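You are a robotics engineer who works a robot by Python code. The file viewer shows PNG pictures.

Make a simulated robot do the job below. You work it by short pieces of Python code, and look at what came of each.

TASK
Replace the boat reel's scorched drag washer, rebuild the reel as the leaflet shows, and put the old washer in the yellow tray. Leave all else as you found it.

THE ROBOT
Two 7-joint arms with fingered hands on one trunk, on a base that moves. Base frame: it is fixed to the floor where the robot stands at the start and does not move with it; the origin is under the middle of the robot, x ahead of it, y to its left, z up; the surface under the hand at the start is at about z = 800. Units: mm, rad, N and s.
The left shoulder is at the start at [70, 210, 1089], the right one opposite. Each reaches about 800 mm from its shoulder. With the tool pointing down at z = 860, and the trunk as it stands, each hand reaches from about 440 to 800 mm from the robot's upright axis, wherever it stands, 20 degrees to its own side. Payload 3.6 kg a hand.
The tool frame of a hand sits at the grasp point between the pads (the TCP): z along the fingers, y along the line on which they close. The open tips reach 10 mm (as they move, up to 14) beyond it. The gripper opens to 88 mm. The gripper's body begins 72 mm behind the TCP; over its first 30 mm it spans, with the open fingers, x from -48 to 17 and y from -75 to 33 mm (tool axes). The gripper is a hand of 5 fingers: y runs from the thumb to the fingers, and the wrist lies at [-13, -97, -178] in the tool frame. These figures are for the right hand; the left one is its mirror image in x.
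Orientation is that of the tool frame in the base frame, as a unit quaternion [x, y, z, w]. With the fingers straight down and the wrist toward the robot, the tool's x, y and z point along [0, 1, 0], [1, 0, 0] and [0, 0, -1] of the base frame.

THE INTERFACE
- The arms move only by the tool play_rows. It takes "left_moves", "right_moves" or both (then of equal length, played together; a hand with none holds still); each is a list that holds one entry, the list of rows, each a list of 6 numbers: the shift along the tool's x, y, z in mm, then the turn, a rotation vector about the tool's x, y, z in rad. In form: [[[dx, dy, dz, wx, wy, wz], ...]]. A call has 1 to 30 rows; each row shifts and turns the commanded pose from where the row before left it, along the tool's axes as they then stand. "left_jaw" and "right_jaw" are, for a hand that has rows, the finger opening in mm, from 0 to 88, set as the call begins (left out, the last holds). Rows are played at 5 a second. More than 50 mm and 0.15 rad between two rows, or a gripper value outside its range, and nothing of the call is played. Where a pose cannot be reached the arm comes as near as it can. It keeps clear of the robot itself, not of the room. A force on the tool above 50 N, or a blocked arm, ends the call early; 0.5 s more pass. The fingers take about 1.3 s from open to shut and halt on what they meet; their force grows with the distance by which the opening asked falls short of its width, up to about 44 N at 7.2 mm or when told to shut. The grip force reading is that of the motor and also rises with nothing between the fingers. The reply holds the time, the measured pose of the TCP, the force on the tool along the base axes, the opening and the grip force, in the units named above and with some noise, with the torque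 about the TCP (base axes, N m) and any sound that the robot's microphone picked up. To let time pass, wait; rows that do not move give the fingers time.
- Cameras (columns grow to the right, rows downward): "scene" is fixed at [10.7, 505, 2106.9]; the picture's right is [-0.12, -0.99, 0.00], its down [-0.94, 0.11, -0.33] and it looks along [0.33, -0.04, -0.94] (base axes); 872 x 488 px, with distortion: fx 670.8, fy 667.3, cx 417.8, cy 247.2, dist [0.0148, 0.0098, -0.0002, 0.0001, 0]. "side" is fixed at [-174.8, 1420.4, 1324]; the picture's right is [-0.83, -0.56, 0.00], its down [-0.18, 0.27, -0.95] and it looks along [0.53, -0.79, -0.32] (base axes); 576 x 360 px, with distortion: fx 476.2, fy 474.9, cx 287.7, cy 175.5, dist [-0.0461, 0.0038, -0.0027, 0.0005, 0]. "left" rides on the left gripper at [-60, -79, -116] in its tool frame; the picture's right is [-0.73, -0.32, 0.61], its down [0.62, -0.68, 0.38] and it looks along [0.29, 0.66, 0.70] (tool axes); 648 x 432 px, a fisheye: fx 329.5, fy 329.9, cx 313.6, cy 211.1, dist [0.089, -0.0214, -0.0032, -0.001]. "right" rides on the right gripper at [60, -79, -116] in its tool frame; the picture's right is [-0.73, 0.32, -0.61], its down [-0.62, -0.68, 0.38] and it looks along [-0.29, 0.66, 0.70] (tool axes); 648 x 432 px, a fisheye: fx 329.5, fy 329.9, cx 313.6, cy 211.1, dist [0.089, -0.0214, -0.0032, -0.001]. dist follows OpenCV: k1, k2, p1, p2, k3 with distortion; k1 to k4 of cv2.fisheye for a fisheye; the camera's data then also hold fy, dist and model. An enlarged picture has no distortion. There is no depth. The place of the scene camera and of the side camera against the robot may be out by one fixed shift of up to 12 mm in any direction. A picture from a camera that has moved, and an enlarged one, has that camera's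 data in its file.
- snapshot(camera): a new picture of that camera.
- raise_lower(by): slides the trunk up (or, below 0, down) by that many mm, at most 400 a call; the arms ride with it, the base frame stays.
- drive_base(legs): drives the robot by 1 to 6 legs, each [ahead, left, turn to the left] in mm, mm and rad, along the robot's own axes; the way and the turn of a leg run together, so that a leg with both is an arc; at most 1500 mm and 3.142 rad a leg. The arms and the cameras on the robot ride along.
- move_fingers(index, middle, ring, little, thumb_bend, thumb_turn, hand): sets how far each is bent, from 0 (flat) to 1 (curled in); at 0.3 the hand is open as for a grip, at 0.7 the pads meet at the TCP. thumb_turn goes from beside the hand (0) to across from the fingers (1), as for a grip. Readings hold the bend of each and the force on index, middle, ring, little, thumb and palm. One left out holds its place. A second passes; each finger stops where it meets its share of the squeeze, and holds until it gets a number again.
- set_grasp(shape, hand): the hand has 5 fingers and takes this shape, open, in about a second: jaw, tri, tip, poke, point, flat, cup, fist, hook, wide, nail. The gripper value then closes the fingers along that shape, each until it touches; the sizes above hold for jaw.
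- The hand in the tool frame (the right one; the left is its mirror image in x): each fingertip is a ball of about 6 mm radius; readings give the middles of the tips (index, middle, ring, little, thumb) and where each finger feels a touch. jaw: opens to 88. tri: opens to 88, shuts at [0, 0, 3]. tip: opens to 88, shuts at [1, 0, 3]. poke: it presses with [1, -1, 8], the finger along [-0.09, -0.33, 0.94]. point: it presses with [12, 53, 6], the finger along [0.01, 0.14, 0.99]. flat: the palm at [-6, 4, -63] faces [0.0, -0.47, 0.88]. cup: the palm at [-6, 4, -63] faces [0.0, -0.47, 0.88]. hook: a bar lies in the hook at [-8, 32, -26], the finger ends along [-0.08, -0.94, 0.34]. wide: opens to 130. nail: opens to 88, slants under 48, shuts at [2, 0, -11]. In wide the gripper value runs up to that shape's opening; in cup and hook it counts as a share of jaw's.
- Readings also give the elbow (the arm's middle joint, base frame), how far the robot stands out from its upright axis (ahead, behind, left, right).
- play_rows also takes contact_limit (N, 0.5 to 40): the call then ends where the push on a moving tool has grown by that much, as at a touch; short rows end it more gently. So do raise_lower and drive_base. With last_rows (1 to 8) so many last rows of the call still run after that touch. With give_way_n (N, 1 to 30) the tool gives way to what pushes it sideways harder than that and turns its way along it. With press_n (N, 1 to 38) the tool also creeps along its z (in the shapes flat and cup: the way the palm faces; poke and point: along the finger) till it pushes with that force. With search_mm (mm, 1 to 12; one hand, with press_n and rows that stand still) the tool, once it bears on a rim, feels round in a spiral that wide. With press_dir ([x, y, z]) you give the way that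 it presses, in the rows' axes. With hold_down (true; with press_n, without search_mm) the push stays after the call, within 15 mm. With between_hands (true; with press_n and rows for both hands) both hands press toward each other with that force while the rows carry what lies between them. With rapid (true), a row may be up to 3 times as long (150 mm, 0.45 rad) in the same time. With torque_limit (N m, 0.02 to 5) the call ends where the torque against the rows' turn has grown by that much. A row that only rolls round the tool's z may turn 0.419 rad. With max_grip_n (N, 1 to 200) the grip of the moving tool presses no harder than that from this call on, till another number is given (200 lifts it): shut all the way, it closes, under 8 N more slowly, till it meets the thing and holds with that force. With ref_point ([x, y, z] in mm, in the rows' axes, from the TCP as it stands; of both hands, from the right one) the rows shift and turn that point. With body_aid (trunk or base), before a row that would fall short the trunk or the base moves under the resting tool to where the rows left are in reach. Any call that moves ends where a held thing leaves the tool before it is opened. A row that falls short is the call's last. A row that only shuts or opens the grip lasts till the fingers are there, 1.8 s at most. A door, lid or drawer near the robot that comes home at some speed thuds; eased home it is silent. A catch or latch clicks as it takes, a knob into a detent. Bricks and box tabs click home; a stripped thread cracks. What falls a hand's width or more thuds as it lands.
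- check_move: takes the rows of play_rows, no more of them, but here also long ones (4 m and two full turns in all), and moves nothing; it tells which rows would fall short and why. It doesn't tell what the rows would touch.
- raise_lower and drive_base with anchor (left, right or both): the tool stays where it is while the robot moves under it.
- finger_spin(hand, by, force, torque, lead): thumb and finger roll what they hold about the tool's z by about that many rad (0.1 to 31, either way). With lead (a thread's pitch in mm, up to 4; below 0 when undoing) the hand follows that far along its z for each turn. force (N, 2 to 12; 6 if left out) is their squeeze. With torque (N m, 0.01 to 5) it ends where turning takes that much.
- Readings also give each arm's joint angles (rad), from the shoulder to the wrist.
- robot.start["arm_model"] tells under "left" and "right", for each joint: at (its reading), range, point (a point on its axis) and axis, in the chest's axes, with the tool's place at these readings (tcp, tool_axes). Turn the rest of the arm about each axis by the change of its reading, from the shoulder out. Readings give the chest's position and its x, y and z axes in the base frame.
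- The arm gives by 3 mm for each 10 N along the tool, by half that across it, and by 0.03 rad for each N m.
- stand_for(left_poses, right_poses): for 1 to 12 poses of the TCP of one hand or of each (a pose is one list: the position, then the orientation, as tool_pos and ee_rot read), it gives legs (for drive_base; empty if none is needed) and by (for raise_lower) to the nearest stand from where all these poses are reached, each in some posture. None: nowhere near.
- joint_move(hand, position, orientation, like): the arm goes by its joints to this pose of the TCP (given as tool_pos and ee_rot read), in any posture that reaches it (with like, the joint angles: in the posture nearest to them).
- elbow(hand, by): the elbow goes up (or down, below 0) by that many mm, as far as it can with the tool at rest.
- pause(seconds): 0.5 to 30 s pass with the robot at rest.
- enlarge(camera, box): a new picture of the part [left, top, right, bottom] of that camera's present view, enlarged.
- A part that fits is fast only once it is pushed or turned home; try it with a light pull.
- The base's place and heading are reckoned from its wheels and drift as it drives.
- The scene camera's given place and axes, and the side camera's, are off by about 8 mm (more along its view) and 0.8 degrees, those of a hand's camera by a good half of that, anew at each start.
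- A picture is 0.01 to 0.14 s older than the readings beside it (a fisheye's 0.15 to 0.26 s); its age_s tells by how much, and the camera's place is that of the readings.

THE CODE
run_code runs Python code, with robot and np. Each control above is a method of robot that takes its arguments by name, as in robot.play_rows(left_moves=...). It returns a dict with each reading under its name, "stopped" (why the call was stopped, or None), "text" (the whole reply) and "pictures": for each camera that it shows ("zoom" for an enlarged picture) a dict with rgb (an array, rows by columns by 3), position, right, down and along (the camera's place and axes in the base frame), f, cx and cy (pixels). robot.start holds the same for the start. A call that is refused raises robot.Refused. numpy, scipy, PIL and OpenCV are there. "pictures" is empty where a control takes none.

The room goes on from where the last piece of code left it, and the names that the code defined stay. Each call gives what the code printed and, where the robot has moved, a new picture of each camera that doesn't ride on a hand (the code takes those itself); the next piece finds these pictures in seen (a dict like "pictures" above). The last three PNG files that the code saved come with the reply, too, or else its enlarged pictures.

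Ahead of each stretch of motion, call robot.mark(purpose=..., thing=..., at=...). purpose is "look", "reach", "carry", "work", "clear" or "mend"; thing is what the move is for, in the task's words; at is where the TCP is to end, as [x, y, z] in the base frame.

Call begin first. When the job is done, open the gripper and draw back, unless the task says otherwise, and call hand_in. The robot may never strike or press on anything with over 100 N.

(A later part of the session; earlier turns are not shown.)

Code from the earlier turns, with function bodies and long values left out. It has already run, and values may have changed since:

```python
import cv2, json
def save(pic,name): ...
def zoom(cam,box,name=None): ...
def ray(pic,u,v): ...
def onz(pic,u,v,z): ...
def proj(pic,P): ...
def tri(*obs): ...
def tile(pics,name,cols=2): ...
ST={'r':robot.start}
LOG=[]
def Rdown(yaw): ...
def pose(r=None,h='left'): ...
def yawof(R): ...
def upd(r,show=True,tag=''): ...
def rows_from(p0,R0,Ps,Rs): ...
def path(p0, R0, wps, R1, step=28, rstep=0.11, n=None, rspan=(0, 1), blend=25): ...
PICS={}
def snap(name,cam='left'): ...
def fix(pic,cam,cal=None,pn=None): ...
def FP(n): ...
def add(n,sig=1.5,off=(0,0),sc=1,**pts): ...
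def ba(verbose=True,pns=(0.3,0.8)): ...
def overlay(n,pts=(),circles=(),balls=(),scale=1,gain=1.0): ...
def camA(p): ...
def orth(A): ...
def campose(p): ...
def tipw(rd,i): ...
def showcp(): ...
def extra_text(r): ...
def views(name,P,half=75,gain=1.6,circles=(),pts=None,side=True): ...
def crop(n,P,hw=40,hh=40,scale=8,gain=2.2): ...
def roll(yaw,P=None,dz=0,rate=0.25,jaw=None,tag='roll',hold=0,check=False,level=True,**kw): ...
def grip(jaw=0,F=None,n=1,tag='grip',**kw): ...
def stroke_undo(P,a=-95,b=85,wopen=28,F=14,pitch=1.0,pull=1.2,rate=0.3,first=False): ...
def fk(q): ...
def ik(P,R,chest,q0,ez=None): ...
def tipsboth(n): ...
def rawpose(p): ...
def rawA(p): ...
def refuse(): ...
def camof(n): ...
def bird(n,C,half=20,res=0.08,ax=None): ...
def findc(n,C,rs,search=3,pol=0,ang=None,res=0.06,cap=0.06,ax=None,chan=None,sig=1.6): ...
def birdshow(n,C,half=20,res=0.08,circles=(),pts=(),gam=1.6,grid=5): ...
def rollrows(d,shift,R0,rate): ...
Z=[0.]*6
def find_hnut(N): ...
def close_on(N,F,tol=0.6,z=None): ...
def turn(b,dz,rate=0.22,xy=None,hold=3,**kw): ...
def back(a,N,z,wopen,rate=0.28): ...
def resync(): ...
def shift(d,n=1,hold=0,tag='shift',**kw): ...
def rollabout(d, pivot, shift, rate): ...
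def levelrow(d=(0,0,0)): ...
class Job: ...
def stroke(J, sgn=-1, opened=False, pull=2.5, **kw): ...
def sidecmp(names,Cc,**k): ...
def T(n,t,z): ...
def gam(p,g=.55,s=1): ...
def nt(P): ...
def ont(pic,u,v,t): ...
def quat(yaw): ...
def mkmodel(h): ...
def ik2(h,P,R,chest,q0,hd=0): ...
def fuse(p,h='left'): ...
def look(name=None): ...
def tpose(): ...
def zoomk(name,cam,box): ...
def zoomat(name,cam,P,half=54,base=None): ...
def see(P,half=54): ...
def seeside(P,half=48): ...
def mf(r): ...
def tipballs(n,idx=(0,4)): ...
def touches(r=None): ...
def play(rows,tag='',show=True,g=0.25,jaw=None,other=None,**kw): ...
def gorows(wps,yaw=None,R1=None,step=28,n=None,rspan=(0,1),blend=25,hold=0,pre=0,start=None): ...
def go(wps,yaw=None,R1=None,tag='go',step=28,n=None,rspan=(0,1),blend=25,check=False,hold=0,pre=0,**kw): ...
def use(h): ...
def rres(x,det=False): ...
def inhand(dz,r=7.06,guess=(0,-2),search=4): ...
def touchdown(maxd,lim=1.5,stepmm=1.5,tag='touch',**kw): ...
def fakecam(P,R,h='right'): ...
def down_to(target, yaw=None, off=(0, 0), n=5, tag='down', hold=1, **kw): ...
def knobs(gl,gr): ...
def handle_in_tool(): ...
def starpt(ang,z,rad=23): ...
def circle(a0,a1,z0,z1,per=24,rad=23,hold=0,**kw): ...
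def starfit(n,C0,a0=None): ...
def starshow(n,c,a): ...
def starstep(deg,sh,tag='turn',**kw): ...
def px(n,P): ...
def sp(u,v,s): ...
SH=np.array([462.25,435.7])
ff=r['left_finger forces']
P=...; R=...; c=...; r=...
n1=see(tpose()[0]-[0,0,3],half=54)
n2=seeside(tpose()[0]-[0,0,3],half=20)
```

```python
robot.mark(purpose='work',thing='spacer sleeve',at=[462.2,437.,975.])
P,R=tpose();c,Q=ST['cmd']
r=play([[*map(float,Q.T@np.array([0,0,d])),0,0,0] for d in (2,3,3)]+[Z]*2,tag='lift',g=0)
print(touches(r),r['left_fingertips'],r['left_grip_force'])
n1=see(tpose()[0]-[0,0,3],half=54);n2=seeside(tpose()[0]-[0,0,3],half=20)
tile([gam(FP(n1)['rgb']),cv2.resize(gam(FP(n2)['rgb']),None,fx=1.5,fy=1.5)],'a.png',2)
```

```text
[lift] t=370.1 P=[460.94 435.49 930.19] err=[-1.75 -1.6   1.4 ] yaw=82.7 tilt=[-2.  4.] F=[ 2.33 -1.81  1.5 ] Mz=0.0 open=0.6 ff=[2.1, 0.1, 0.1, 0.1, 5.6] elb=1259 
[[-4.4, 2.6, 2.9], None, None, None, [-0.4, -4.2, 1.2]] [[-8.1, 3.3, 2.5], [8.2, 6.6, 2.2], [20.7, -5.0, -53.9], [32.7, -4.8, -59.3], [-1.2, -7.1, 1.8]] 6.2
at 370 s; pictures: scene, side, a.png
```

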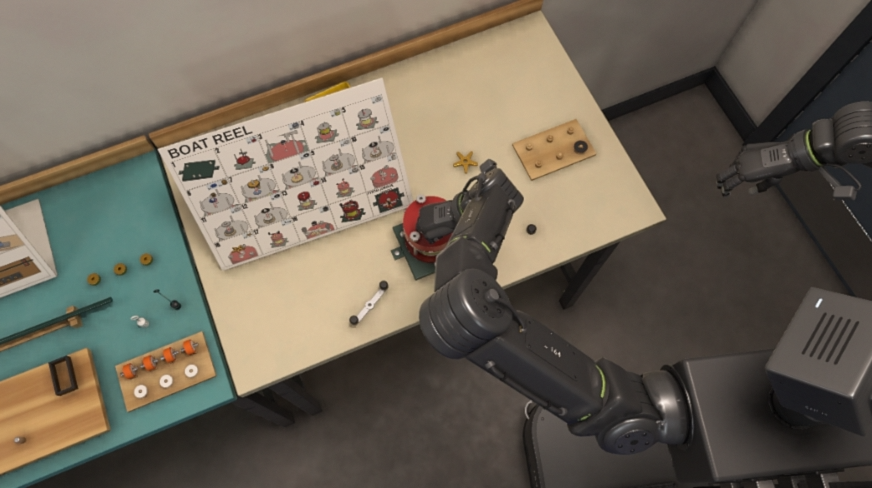

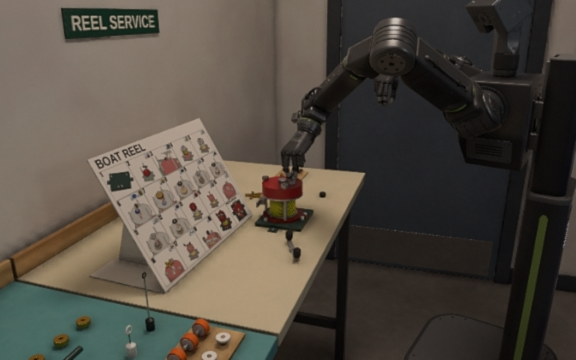

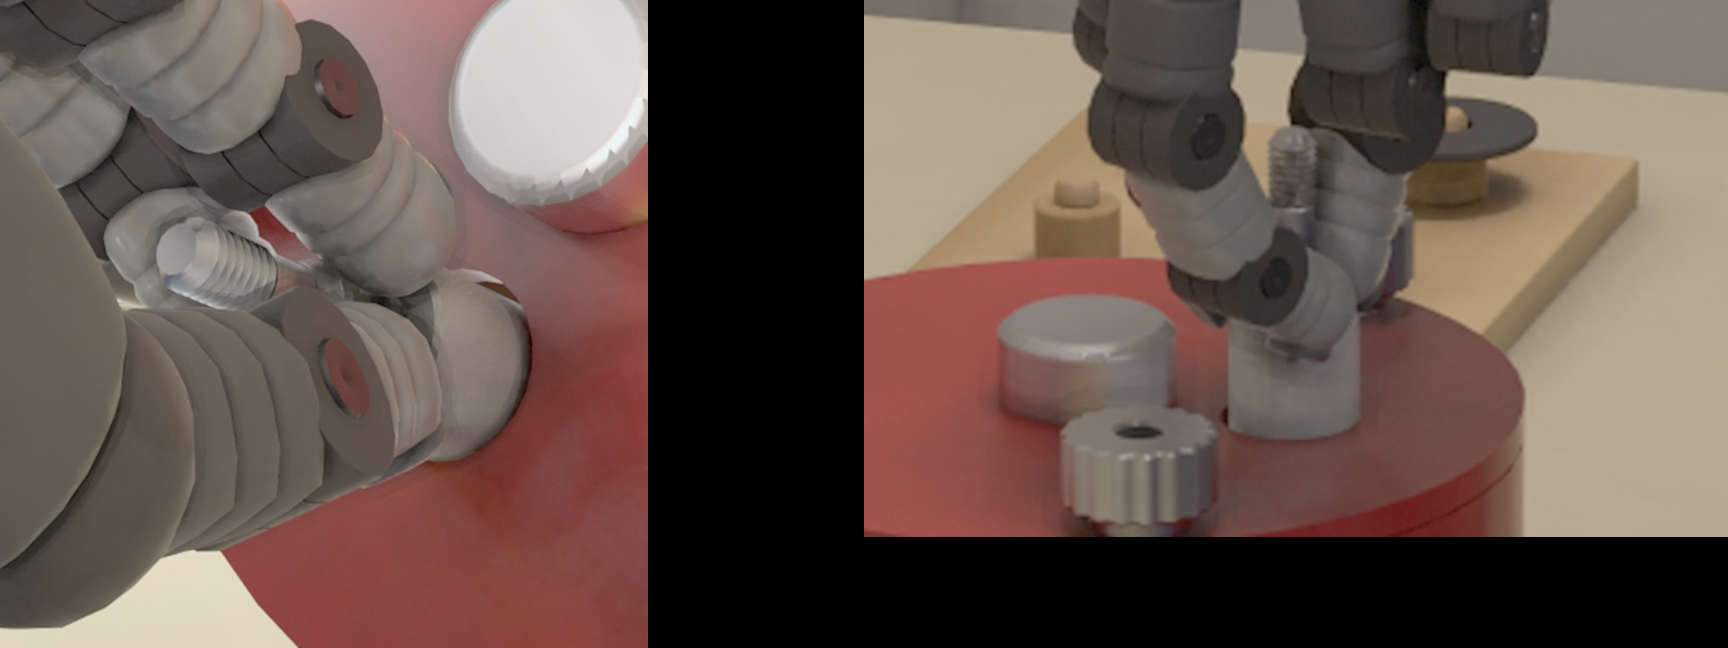

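```python
robot.mark(purpose='mend',thing='spacer sleeve',at=[462.3,436.,918.6])
r=play([Z,Z],tag='open',jaw=20,max_grip_n=8,g=0)
n1=see([*SH,921],half=60);P,R=tpose();c=findc(n1,[*SH,921.5],[8],search=2);print(c,R.T@(c[0]-P),r['left_fingertips'])
n2=seeside([*SH,921],half=20)
tile([gam(overlay(n1,circles=[c[:2]])),cv2.resize(gam(overlay(n2,circles=[([*SH,921.5],8)])),None,fx=1.5,fy=1.5)],'a.png',2)
```

```text
[open] t=371.3 P=[461.26 436.01 929.31] err=[-1.43 -1.08  0.52] yaw=82.7 tilt=[-3.  4.] F=[ 0.82 -0.51  0.7 ] Mz=-0.01 open=21.8 ff=[0.0, 0.0, 0.1, 0.1, 0.0] elb=1259 
(array([461.88, 434.78, 921.5 ]), np.float64(8.0), 0.57) [-0.8  -1.17  7.8 ] [[-7.6, 15.9, 2.6], [8.4, 16.2, 3.2], [20.5, -6.0, -47.2], [30.8, -6.9, -52.2], [-0.4, -16.8, 2.9]]
at 371 s; pictures: scene, side, a.png
```

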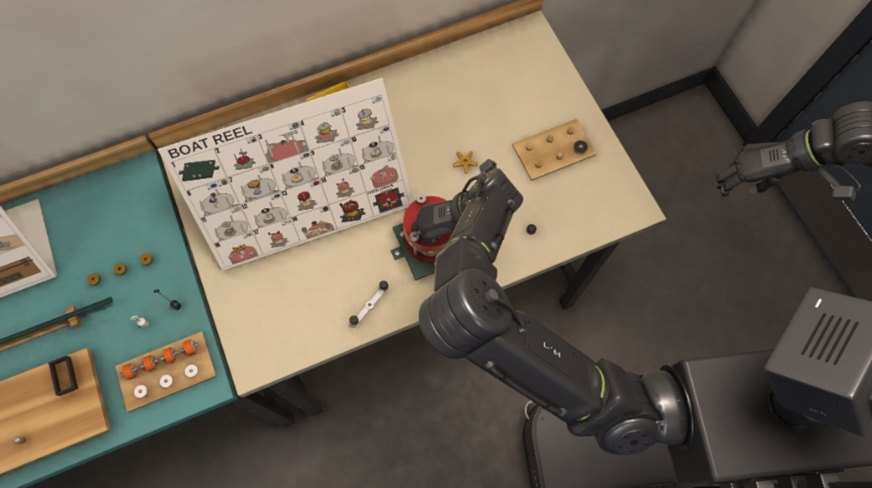

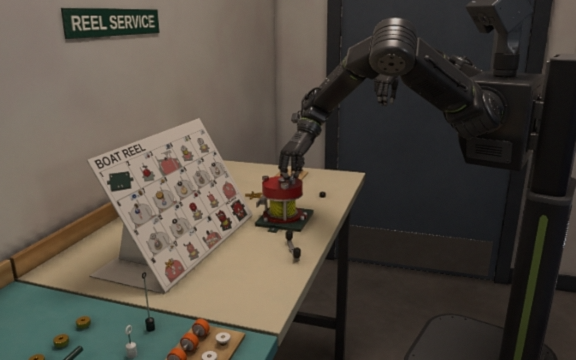

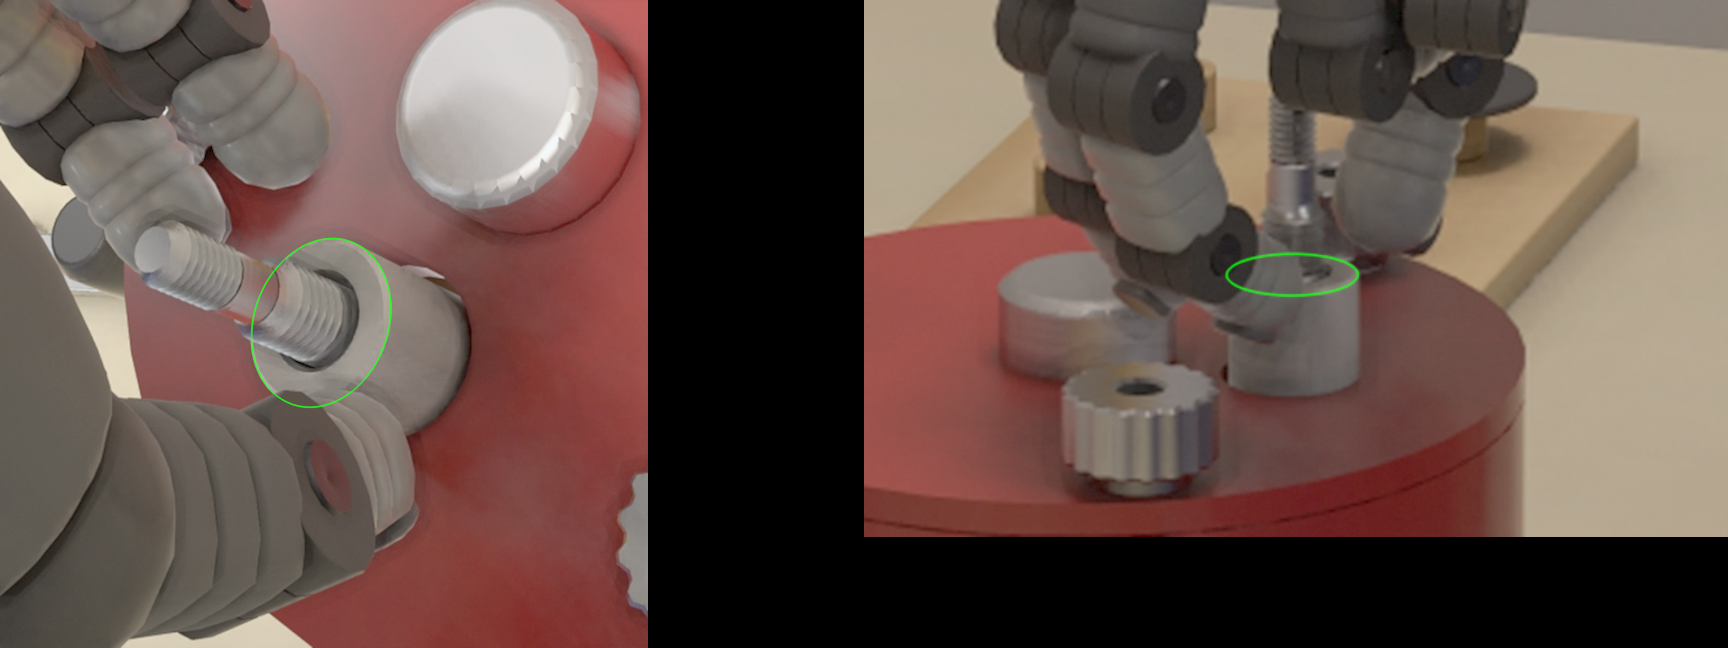

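```python
S2=np.array([462.1,435.2])
r=down_to([*S2,918.6],yaw=80,off=(0.3,-0.2),n=3,hold=2)
n1=see([*SH,921],half=60);P,R=tpose();c=findc(n1,[*SH,921.5],[8],search=2);print(c,R.T@(c[0]-P),r['left_fingertips'])
r=play([Z,Z,Z],tag='close',jaw=0,max_grip_n=6,g=0);print(touches(r),r['left_fingertips'],r['left_grip_force'])
n3=see([*SH,921],half=54)
n2=seeside([*SH,921],half=20)
tile([gam(overlay(n1,circles=[c[:2]])),gam(FP(n3)['rgb']),gam(overlay(n2,circles=[([*SH,921.5],8)]))],'a.png',3)
```

```text
[down] t=372.4 P=[462.46 435.06 919.42] err=[-0.97 -1.05  1.18] yaw=80.1 tilt=[3. 6.] F=[ 0.42 -0.37  0.54] Mz=-0.02 open=21.8 ff=[0.0, 0.9, 0.1, 0.0, 0.0] elb=1257 
(array([461.83, 434.49, 921.5 ]), np.float64(8.0), 0.67) [ 0.52 -0.65 -2.08] [[-7.6, 15.9, 2.6], [8.4, 16.2, 3.2], [20.5, -6.0, -47.2], [30.8, -6.9, -52.2], [-0.4, -16.8, 2.9]]
[close] t=373.9 P=[462.23 435.16 919.41] err=[-0.96 -0.68  0.88] yaw=80.1 tilt=[4. 4.] F=[-0.63  0.03  1.28] Mz=0.03 open=0.0 ff=[0.0, 0.0, 0.0, 0.0, 0.1] elb=1257 
[None, None, None, None, None] [[-7.6, 6.7, 3.9], [7.7, 6.0, 3.6], [21.0, -5.5, -48.9], [31.6, -6.9, -54.2], [0.8, -10.3, 3.4]] 5.0
at 374 s; pictures: scene, side, a.png
```

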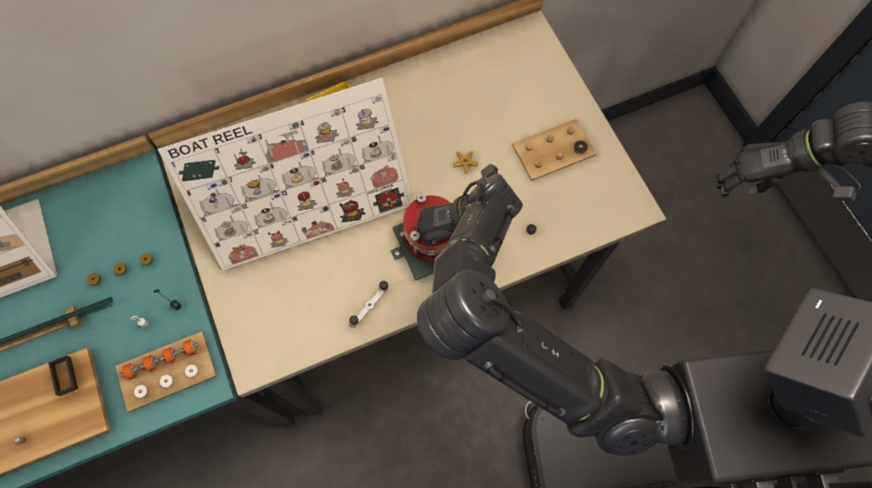

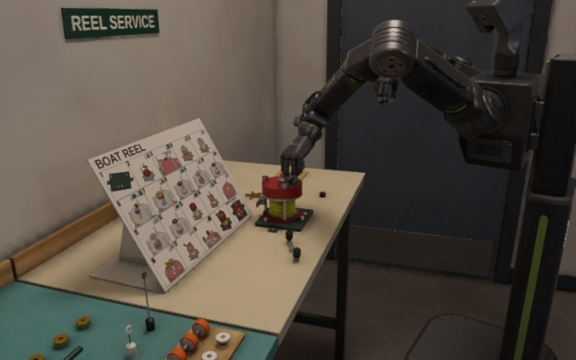

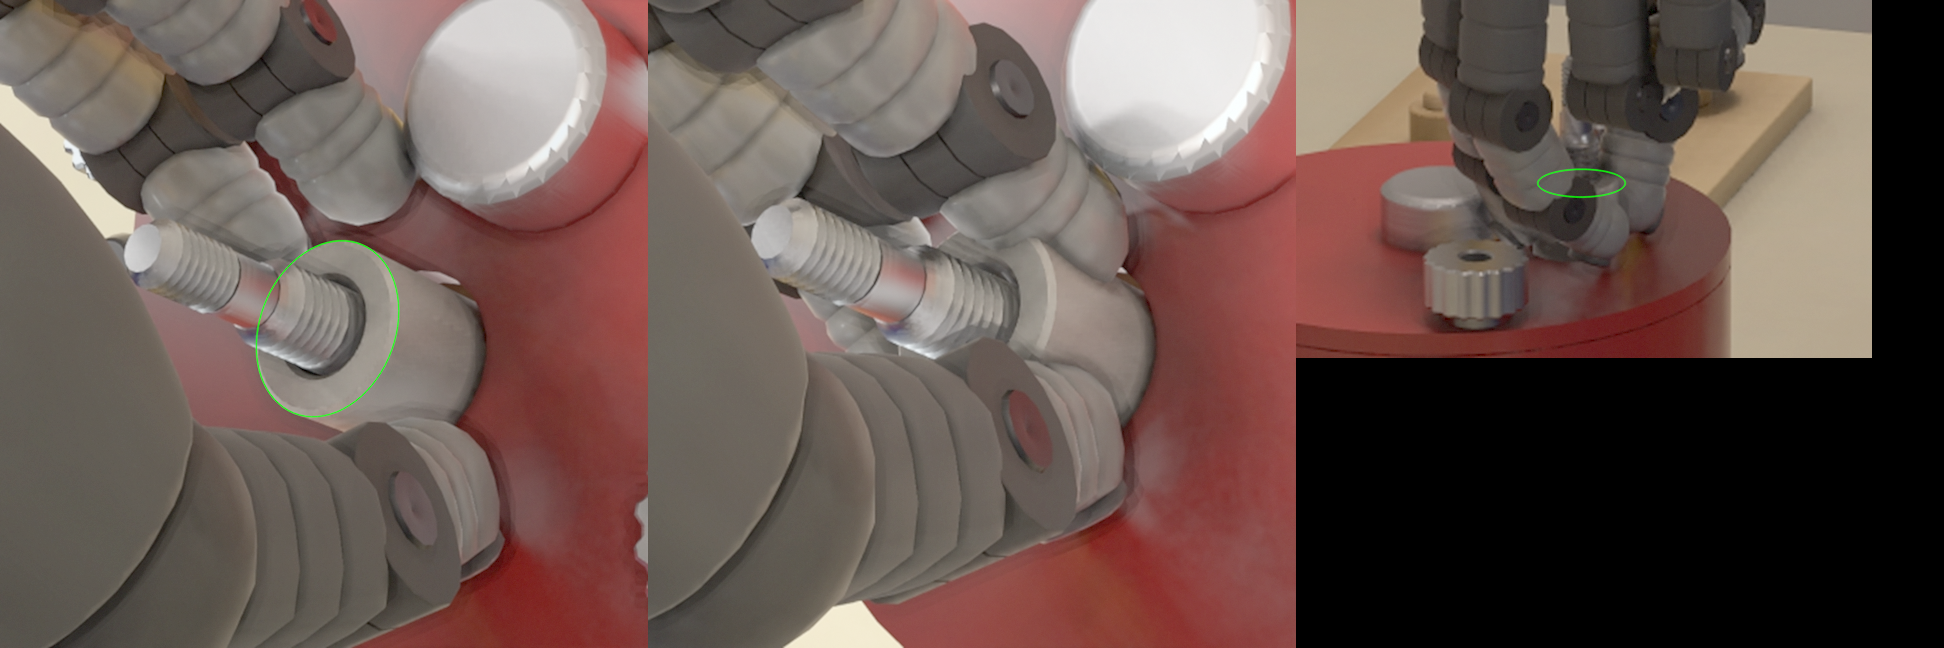

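```python
robot.mark(purpose='work',thing='spacer sleeve',at=[462.2,435.2,975.])
P,R=tpose();c,Q=ST['cmd']
r=play([[*map(float,Q.T@np.array([0,0,d])),0,0,0] for d in (1.5,1.5)]+[Z]*3,tag='lift',g=0)
print(touches(r),r['left_fingertips'],r['left_grip_force'],r['left_bend'])
n4=see([*SH,921],half=54);n2=seeside([*SH,921],half=20)
tile([gam(FP(n3)['rgb']),gam(overlay(n4,circles=[([461.83,434.49,921.5],8)],balls=tipballs(n4,(0,1,4)))),gam(overlay(n2,circles=[([*SH,921.5],8)]))],'a.png',3)
```

```text
[lift] t=375.4 P=[461.05 436.53 922.15] err=[-2.14  0.68  0.62] yaw=80.1 tilt=[2. 4.] F=[-2.9  -1.15  0.38] Mz=-0.04 open=0.0 ff=[5.3, 3.0, 0.0, 0.0, 6.4] elb=1258 
[[-8.7, 7.3, 3.9], [4.6, -0.2, 5.3], None, None, [0.9, -6.9, 2.3]] [[-7.6, 6.7, 3.9], [8.5, -0.1, 1.9], [20.9, -4.1, -55.5], [30.8, -5.1, -59.2], [2.0, -7.6, 1.1]] 5.7 [0.67, 0.72, 1.0, 1.0, 0.7, 1.0]
at 375 s; pictures: scene, side, a.png
```

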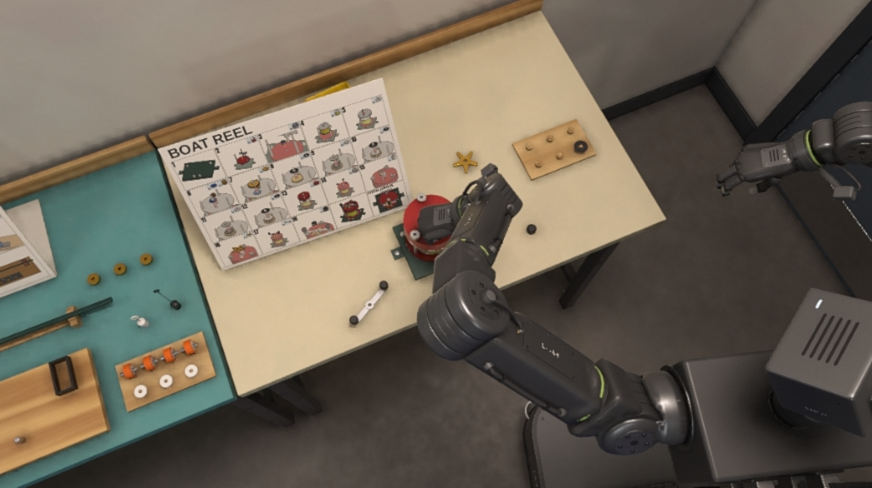

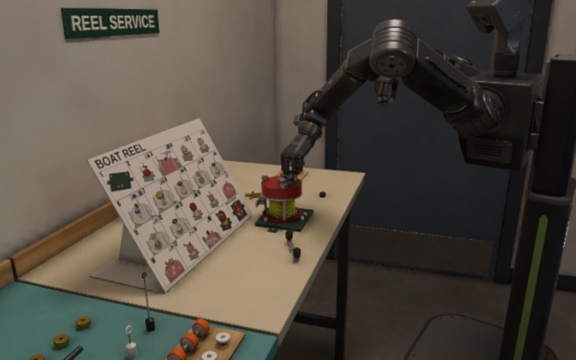

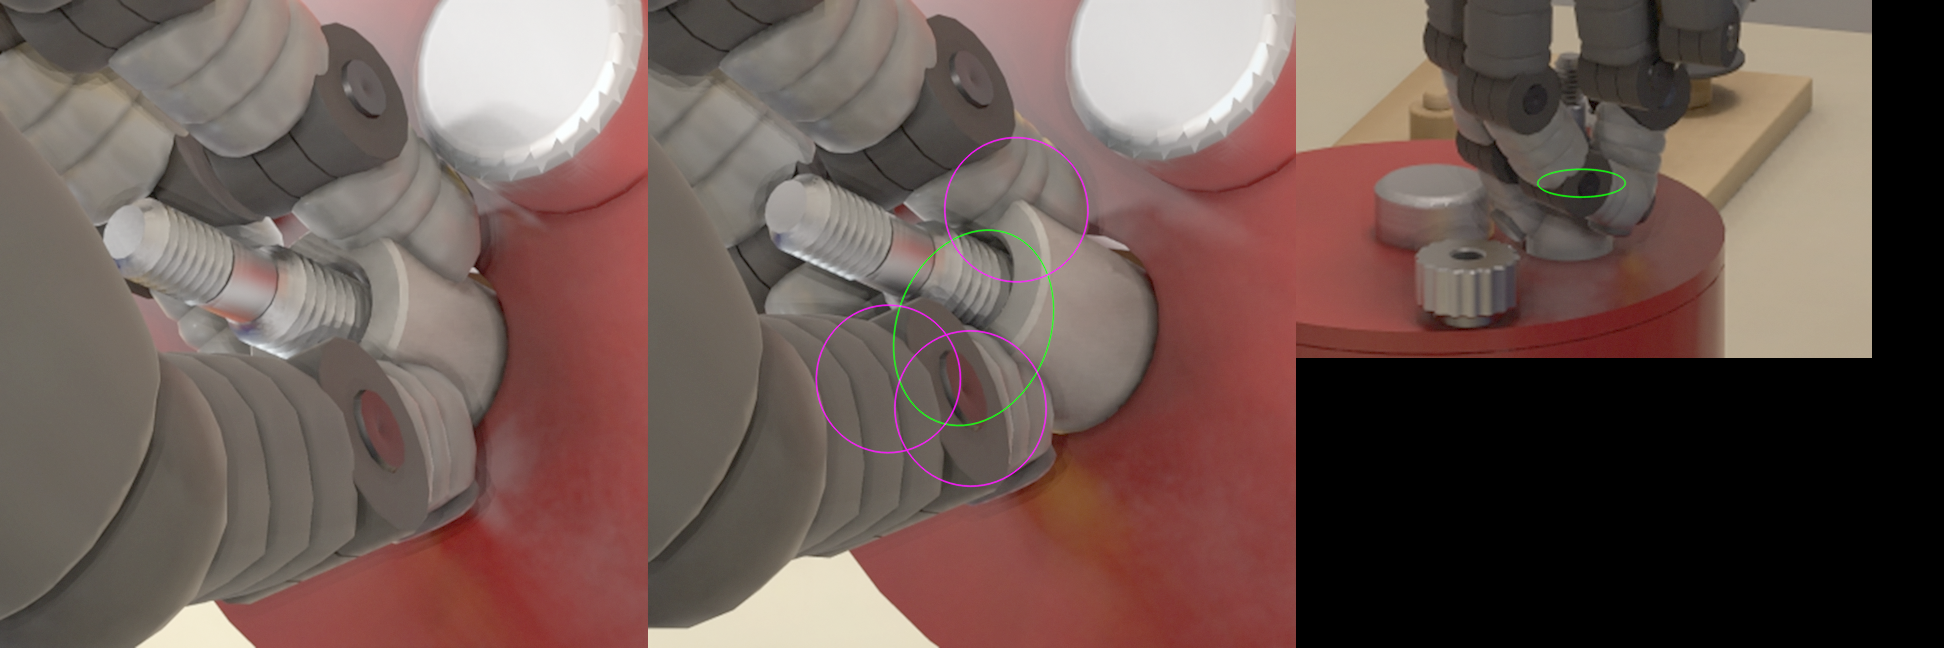

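```python
robot.mark(purpose='clear',thing='spacer sleeve',at=[462.2,435.2,922.])
r=play([Z,Z],tag='open',jaw=21,max_grip_n=10,g=0)
ks=[k for k in PICS if k[0]=='D'];print([(k,PICS[k].get('reading',{}).get('time_s')) for k in ks][-30:])
print([k for k in PICS if k[0] not in 'LD'])
```

```text
[open] t=377.0 P=[461.69 435.64 922.42] err=[-1.5  -0.2   0.89] yaw=80.1 tilt=[4. 3.] F=[-1.09 -0.44  0.02] Mz=0.0 open=22.4 ff=[0.0, 0.1, 0.0, 0.0, 0.0] elb=1260 
[('D130', 260.3), ('D134', 263.7), ('D136', 265.3), ('D139', 269.5), ('D144', 275.4), ('D149', 276.9), ('D150', 278.3), ('D155', 279.7), ('D158', 280.6), ('D160', 282.0), ('D162', 284.1), ('D164', 288.6), ('D166', 296.4), ('D167', 296.4), ('Dstar0', 296.4), ('Dstar1', 319.4), ('D171', 310.8), ('D200', 375.4), ('Dstar2', 329.2), ('Dstar3', 335.7), ('Dstar4', 342.7), ('D180', 351.4), ('D182', 353.5), ('D185', 365.4), ('D187', 367.3), ('D189', 369.0), ('D191', 369.0), ('D193', 370.1), ('D195', 371.3), ('D198', 373.9)]
['zl', 'z5', 'z6', 'z7', 'zr', 'cur', 'S1', 'S1full', 'R1', 'S2', 'S2a', 'R2', 'R3', 'S3', 'Rcur', 'R115', 'R116', 'R117', 'S4', 'R118', 'R119', 'R120', 'R121', 'R122', 'R123', 'R124', 'R125', 'R126', 'R137', 'Rs1', 'Rs2']
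at 377 s; pictures: scene, side
```

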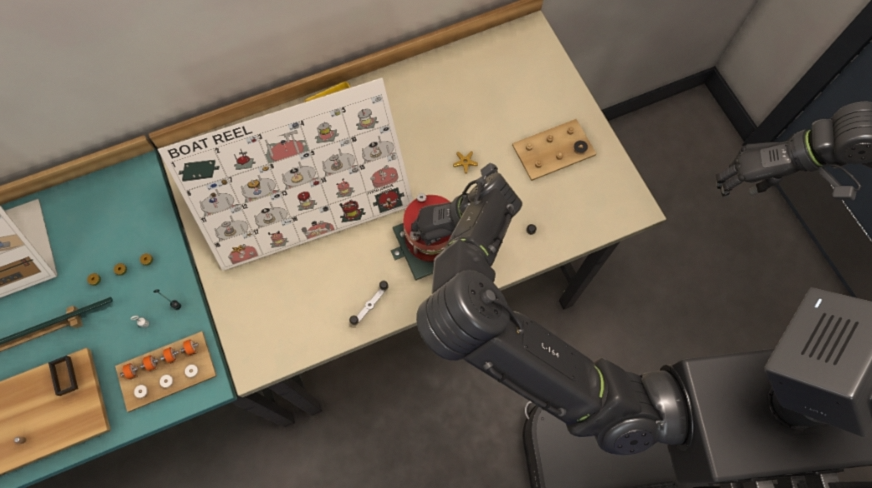

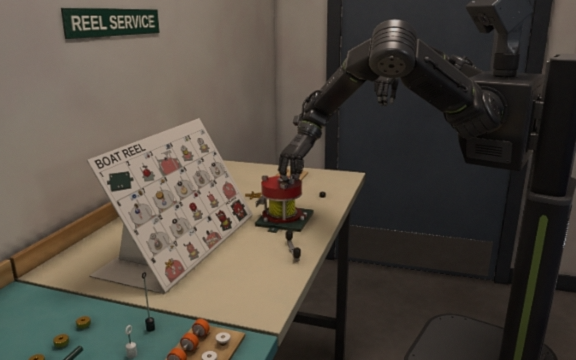

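```python
def vcrop(n,P,hw=22,hh=24,s=12):
    q=FP(n);u,v=proj(q,P)[0];k=np.linalg.norm(proj(q,np.array(P)+[0,0,1])[0]-[u,v]);sc=s/k
    M=np.array([[sc,0,hw*s-u*sc],[0,sc,hh*s-v*sc]]);im=cv2.warpAffine(np.asarray(q['rgb']),M,(2*hw*s,2*hh*s),flags=cv2.INTER_CUBIC)
    im=gam(im).copy()
    for z in (909,921.5,925,931.5,945.5):
        w=proj(q,[P[0],P[1],z])[0];y=int(hh*s+(w[1]-v)*sc);cv2.line(im,(0,y),(30,y),(0,255,255),1);cv2.putText(im,str(z),(32,y+4),0,.4,(0,255,255))
    cv2.putText(im,n+' %.0f'%PICS[n]['reading']['time_s'],(5,15),0,.5,(255,255,0));return im
n2=seeside([*SH,921],half=24)
tile([vcrop(k,[*SH,925],s=10) for k in ['D149','D160','Dstar0','Dstar4','D180','D182','D185',n2]],'a.png',4)
# leaflet
b=robot.snapshot(camera='scene')['pictures']['scene']['rgb']
ims=[np.asarray(robot.enlarge(camera='scene',box=bx)['pictures']['zoom']['rgb']) for bx in ([278,160,378,216],[330,150,430,206],[215,215,315,271],[290,195,390,251])]
tile(ims,'b.png',2)
```

```text
at 377 s; pictures: a.png, b.png
```

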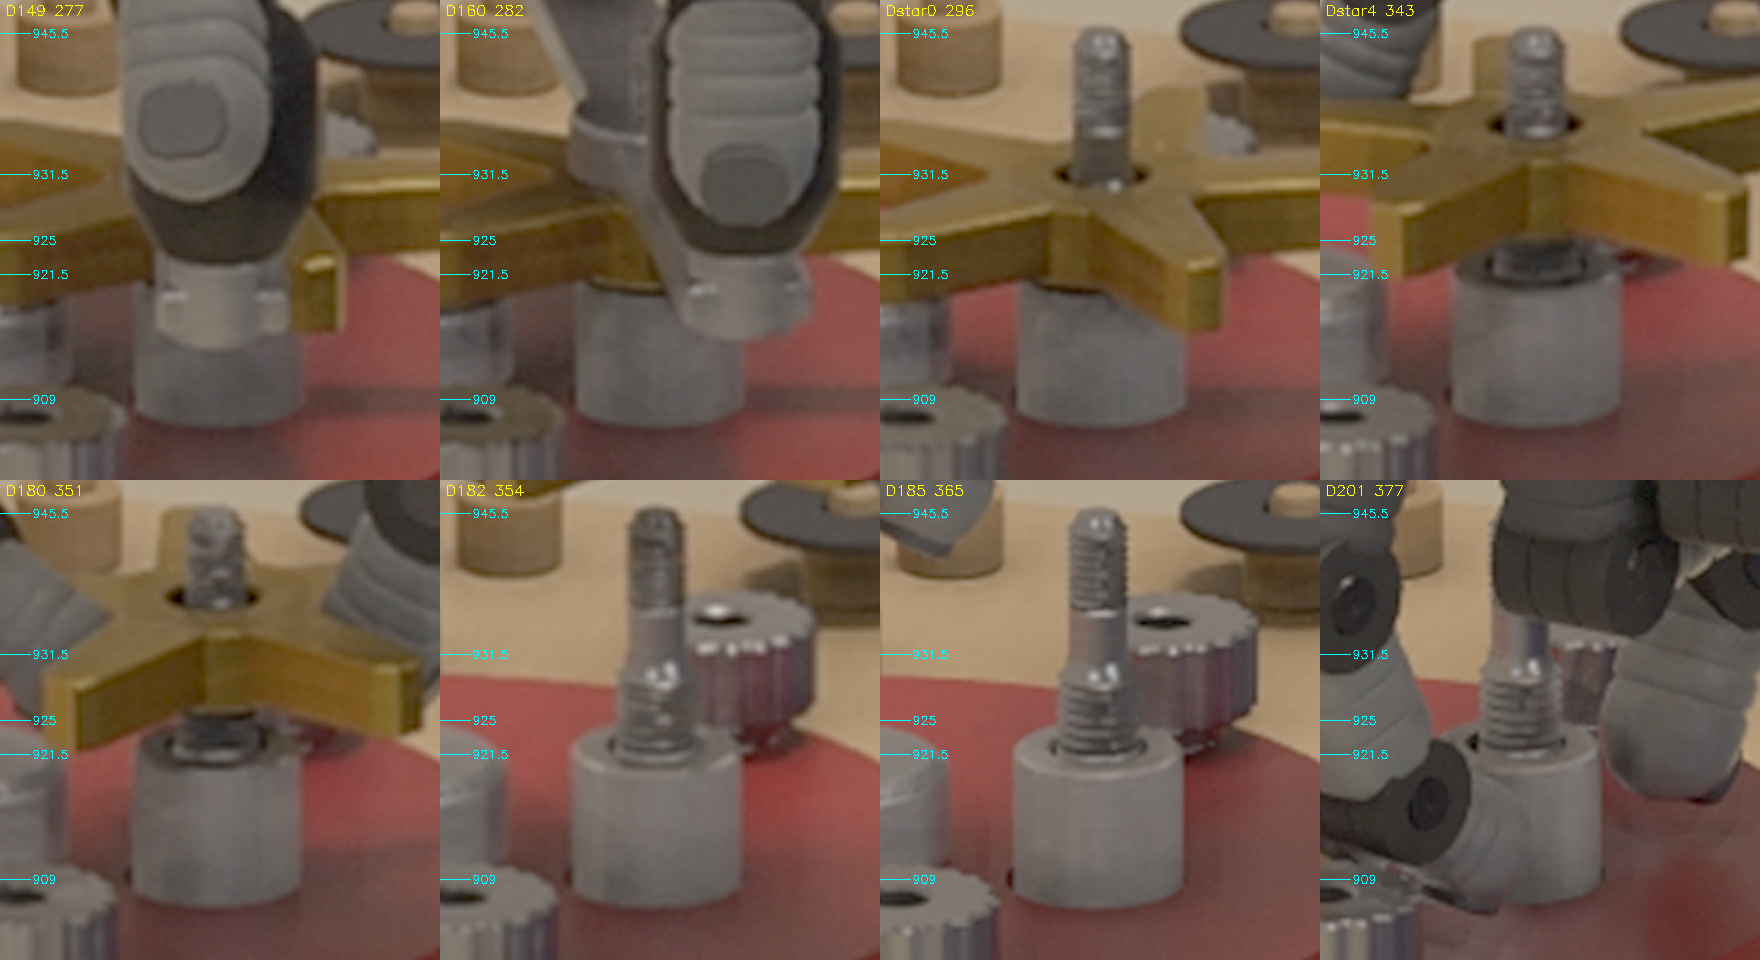

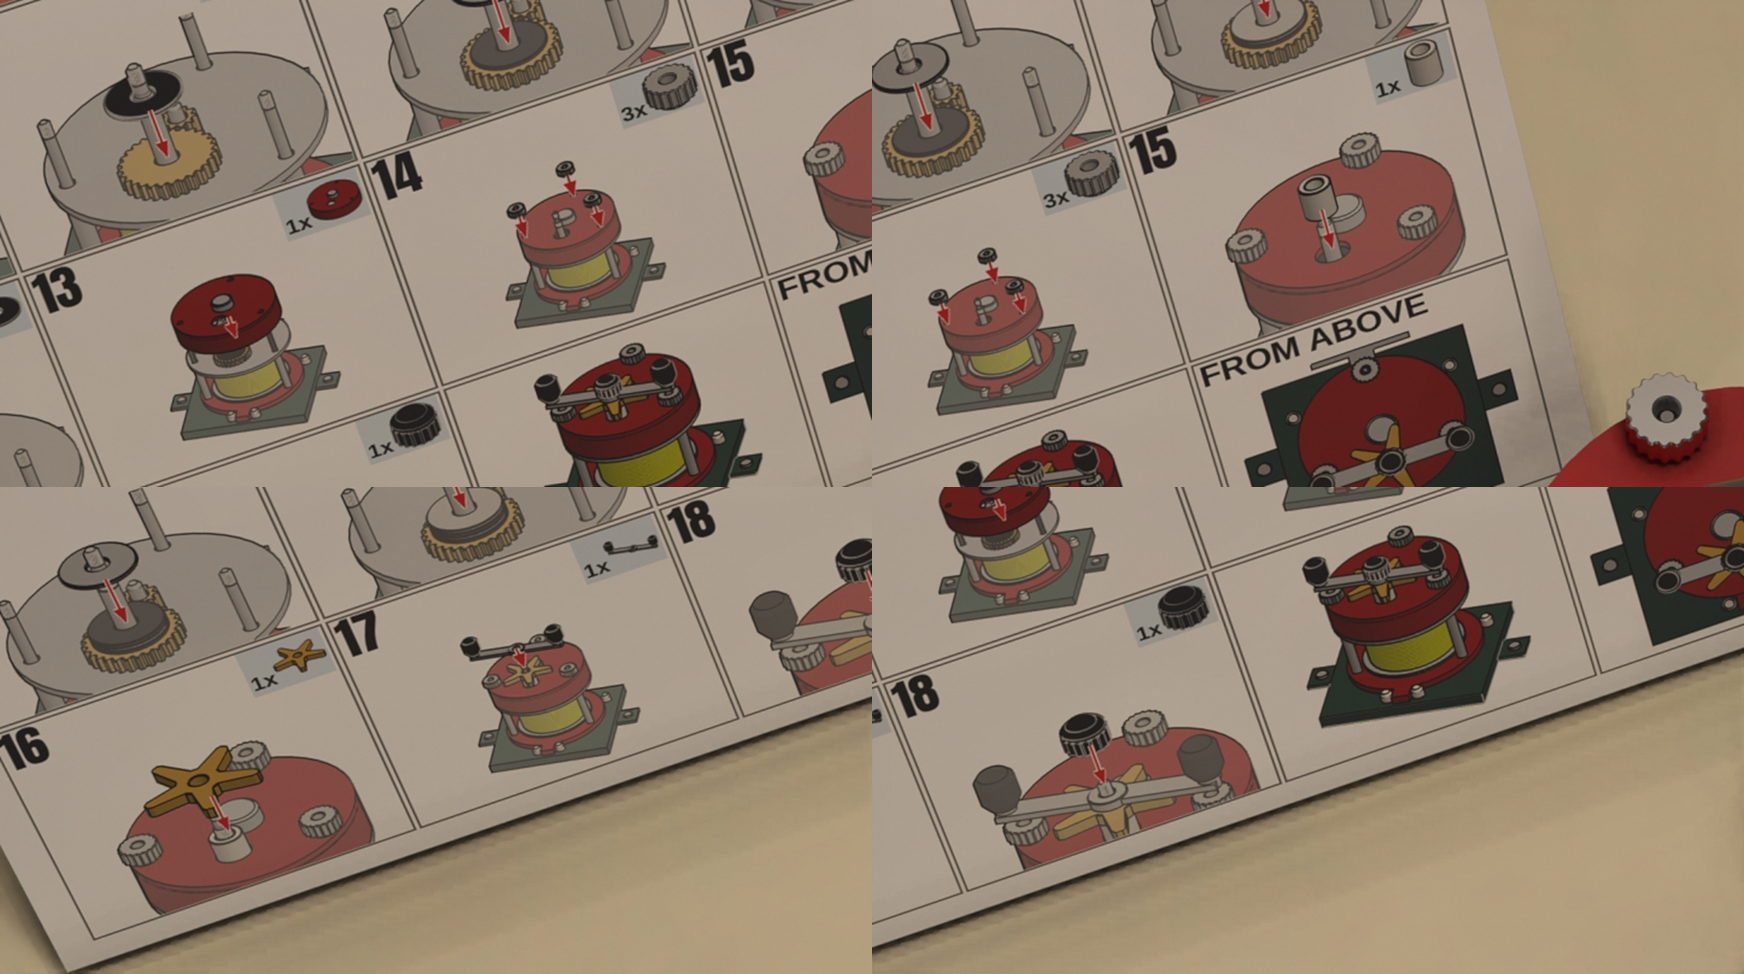

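```python
n5=see([*SH,921],half=64)
print([(k,PICS[k]['reading']['time_s']) for k in PICS if k[0]=='L'][-12:])
def axcrop(n,C,s=14,hw=16,hh=26):
    # picture resampled on the vertical plane through C that faces the camera
    q=FP(n);d=np.array(C)-q['position'];e=np.cross(d,[0,0,1.]);e/=np.linalg.norm(e)
    a,b=np.meshgrid(np.arange(-hw,hw,1/s),np.arange(hh,-hh,-1/s))
    Pw=np.array(C)+a.reshape(-1,1)*e+b.reshape(-1,1)*np.array([0,0,1.]);uv=proj(q,Pw).astype(np.float32).reshape(*a.shape,2)
    im=gam(cv2.remap(np.asarray(q['rgb']),uv[...,0],uv[...,1],cv2.INTER_CUBIC)).copy()
    for z in range(int(C[2]-hh)//5*5+5,int(C[2]+hh),5):
        y=int((C[2]+hh-z)*s);cv2.line(im,(0,y),(20,y),(0,255,255),1);cv2.putText(im,str(z),(22,y+4),0,.4,(0,255,255))
    cv2.line(im,(hw*s,0),(hw*s,25),(0,255,255),1);cv2.putText(im,n,(50,15),0,.5,(255,255,0));return im
tile([axcrop(k,[*SH,924]) for k in ['L186','L196',n4,n5]],'a.png',4)
for t,(tag,d) in enumerate(LOG):
    if 'close' in str(tag): 
        rr=d.get('r',d) if isinstance(d,dict) else d
        print(t,tag,{k:rr.get(k) for k in ('time_s','left_shape','left_opening','left_grip_force','left_finger forces')})
```

```text
[('L181', 353.5), ('L183', 359.1), ('L184', 365.4), ('L186', 367.3), ('L188', 369.0), ('L190', 369.0), ('L192', 370.1), ('L194', 371.3), ('L196', 372.4), ('L197', 373.9), ('L199', 375.4), ('L202', 377.0)]
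19 close {'time_s': 96.2, 'left_shape': 'tip', 'left_opening': 12.0, 'left_grip_force': 10.2, 'left_finger forces': [6.6, 0.0, 0.0, 0.0, 3.9, 0.0]}
20 close2 {'time_s': 96.9, 'left_shape': 'tip', 'left_opening': 12.0, 'left_grip_force': 9.6, 'left_finger forces': [12.3, 0.0, 0.1, 0.0, 8.8, 0.1]}
24 close {'time_s': 105.7, 'left_shape': 'tip', 'left_opening': 16.1, 'left_grip_force': 8.0, 'left_finger forces': [7.8, 0.0, 0.0, 0.0, 6.5, 0.0]}
27 close {'time_s': 112.9, 'left_shape': 'tip', 'left_opening': 14.3, 'left_grip_force': 8.3, 'left_finger forces': [8.8, 0.0, 0.1, 0.1, 7.1, 0.0]}
30 close {'time_s': 120.0, 'left_shape': 'tip', 'left_opening': 17.3, 'left_grip_force': 7.9, 'left_finger forces': [6.1, 0.1, 0.1, 0.0, 6.3, 0.0]}
33 close {'time_s': 127.5, 'left_shape': 'tip', 'left_opening': 14.2, 'left_grip_force': 8.2, 'left_finger forces': [7.4, 0.0, 0.0, 0.0, 8.5, 0.0]}
36 close {'time_s': 134.8, 'left_shape': 'tip', 'left_opening': 15.4, 'left_grip_force': 7.7, 'left_finger forces': [7.1, 0.1, 0.1, 0.0, 7.4, 0.0]}
39 close {'time_s': 142.3, 'left_shape': 'tip', 'left_opening': 15.6, 'left_grip_force': 8.3, 'left_finger forces': [6.7, 0.0, 0.1, 0.1, 7.0, 0.1]}
42 close {'time_s': 148.9, 'left_shape': 'tip', 'left_opening': 18.7, 'left_grip_force': 8.0, 'left_finger forces': [4.5, 0.1, 0.0, 0.0, 4.1, 0.0]}
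45 close {'time_s': 156.2, 'left_shape': 'tip', 'left_opening': 15.1, 'left_grip_force': 8.4, 'left_finger forces': [7.7, 0.0, 0.0, 0.0, 6.3, 0.0]}
48 close {'time_s': 163.5, 'left_shape': 'tip', 'left_opening': 16.7, 'left_grip_force': 7.9, 'left_finger forces': [6.7, 0.0, 0.0, 0.0, 6.3, 0.0]}
60 close {'time_s': 227.8, 'left_shape': 'tip', 'left_opening': 39.3, 'left_grip_force': 0.1, 'left_finger forces': [0.0, 0.0, 0.0, 0.0, 0.0, 0.0]}
71 close {'time_s': 263.7, 'left_shape': 'tri', 'left_opening': 8.8, 'left_grip_force': 8.2, 'left_finger forces': [2.9, 6.2, 0.1, 0.1, 8.3, 0.0]}
78 close {'time_s': 278.3, 'left_shape': 'wide', 'left_opening': 100.4, 'left_grip_force': 5.6, 'left_finger forces': [2.1, 4.8, 0.1, 0.1, 7.1, 0.1]}
81 close {'time_s': 282.0, 'left_shape': 'wide', 'left_opening': 101.8, 'left_grip_force': 5.8, 'left_finger forces': [4.9, 3.5, 0.1, 0.1, 8.0, 0.1]}
96 close {'time_s': 310.8, 'left_shape': 'tri', 'left_opening': 24.9, 'left_grip_force': 12.6, 'left_finger forces': [4.2, 2.9, 0.0, 0.0, 9.9, 0.0]}
110 close {'time_s': 351.4, 'left_shape': 'tri', 'left_opening': 22.7, 'left_grip_force': 5.7, 'left_finger forces': [2.3, 5.7, 0.1, 0.0, 5.7, 0.0]}
117 close {'time_s': 369.0, 'left_shape': 'tri', 'left_opening': 1.5, 'left_grip_force': 6.1, 'left_finger forces': [0.0, 0.0, 0.1, 0.0, 0.1, 0.0]}
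121 close {'time_s': 373.9, 'left_shape': 'tri', 'left_opening': 0.0, 'left_grip_force': 5.0, 'left_finger forces': [0.0, 0.0, 0.0, 0.0, 0.1, 0.0]}
at 377 s; pictures: a.png
```

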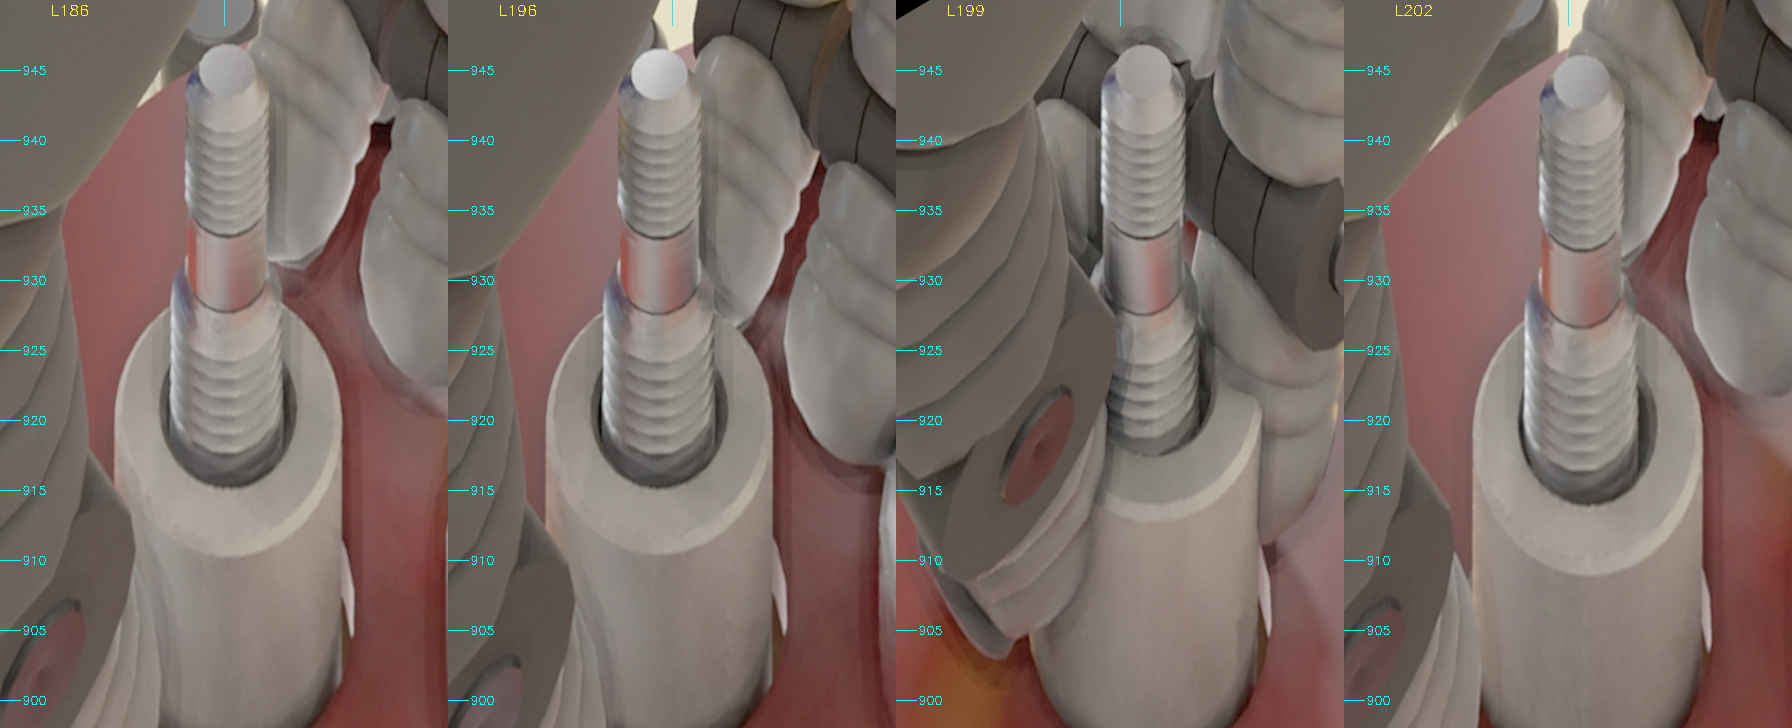

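```python
c=findc(n5,[*SH,921.5],[8],search=2.5);P,R=tpose();print(c,R.T@(c[0]-P))
robot.mark(purpose='mend',thing='spacer sleeve',at=[*map(float,c[0][:2]),919.2])
r=down_to([*c[0][:2],919.2],yaw=81,off=(0.2,-1.0),n=2,hold=1)
r=play([Z,Z,Z],tag='close',jaw=9,max_grip_n=4,g=0);print(touches(r),r['left_fingertips'],r['left_grip_force'])
n6=see([*SH,921],half=64)
c=findc(n6,c[0],[8],search=2);P,R=tpose();print(c,R.T@(c[0]-P))
tile([axcrop(n6,[*SH,924]),gam(overlay(n6,circles=[c[:2]],balls=tipballs(n6,(0,1,4))))],'a.png',2)
```

```text
(array([464.18, 434.82, 921.5 ]), np.float64(8.0), 0.69) [-2.59 -0.38  0.93]
[down] t=378.0 P=[465.44 436.7  920.49] err=[-0.15  0.78  1.91] yaw=80.7 tilt=[3. 6.] F=[ 1.1 -0.4  1.5] Mz=0.0 open=21.2 ff=[0.0, 2.0, 0.1, 0.0, 0.1] elb=1257 
[close] t=379.9 P=[464.57 436.64 919.65] err=[-1.02  0.72  1.07] yaw=81.2 tilt=[ 1. -4.] F=[-0.24 -0.57  1.28] Mz=0.04 open=6.8 ff=[0.2, 0.0, 0.0, 0.0, 0.3] elb=1258 
[None, None, None, None, None] [[-6.6, 8.4, 2.5], [8.4, 8.3, 3.0], [21.9, -4.9, -50.7], [31.2, -6.3, -56.2], [-0.7, -9.5, 3.7]] 1.6
(array([464.31, 436.92, 921.5 ]), np.float64(8.0), 0.43) [ 0.29  0.23 -1.85]
at 380 s; pictures: scene, side, a.png
```

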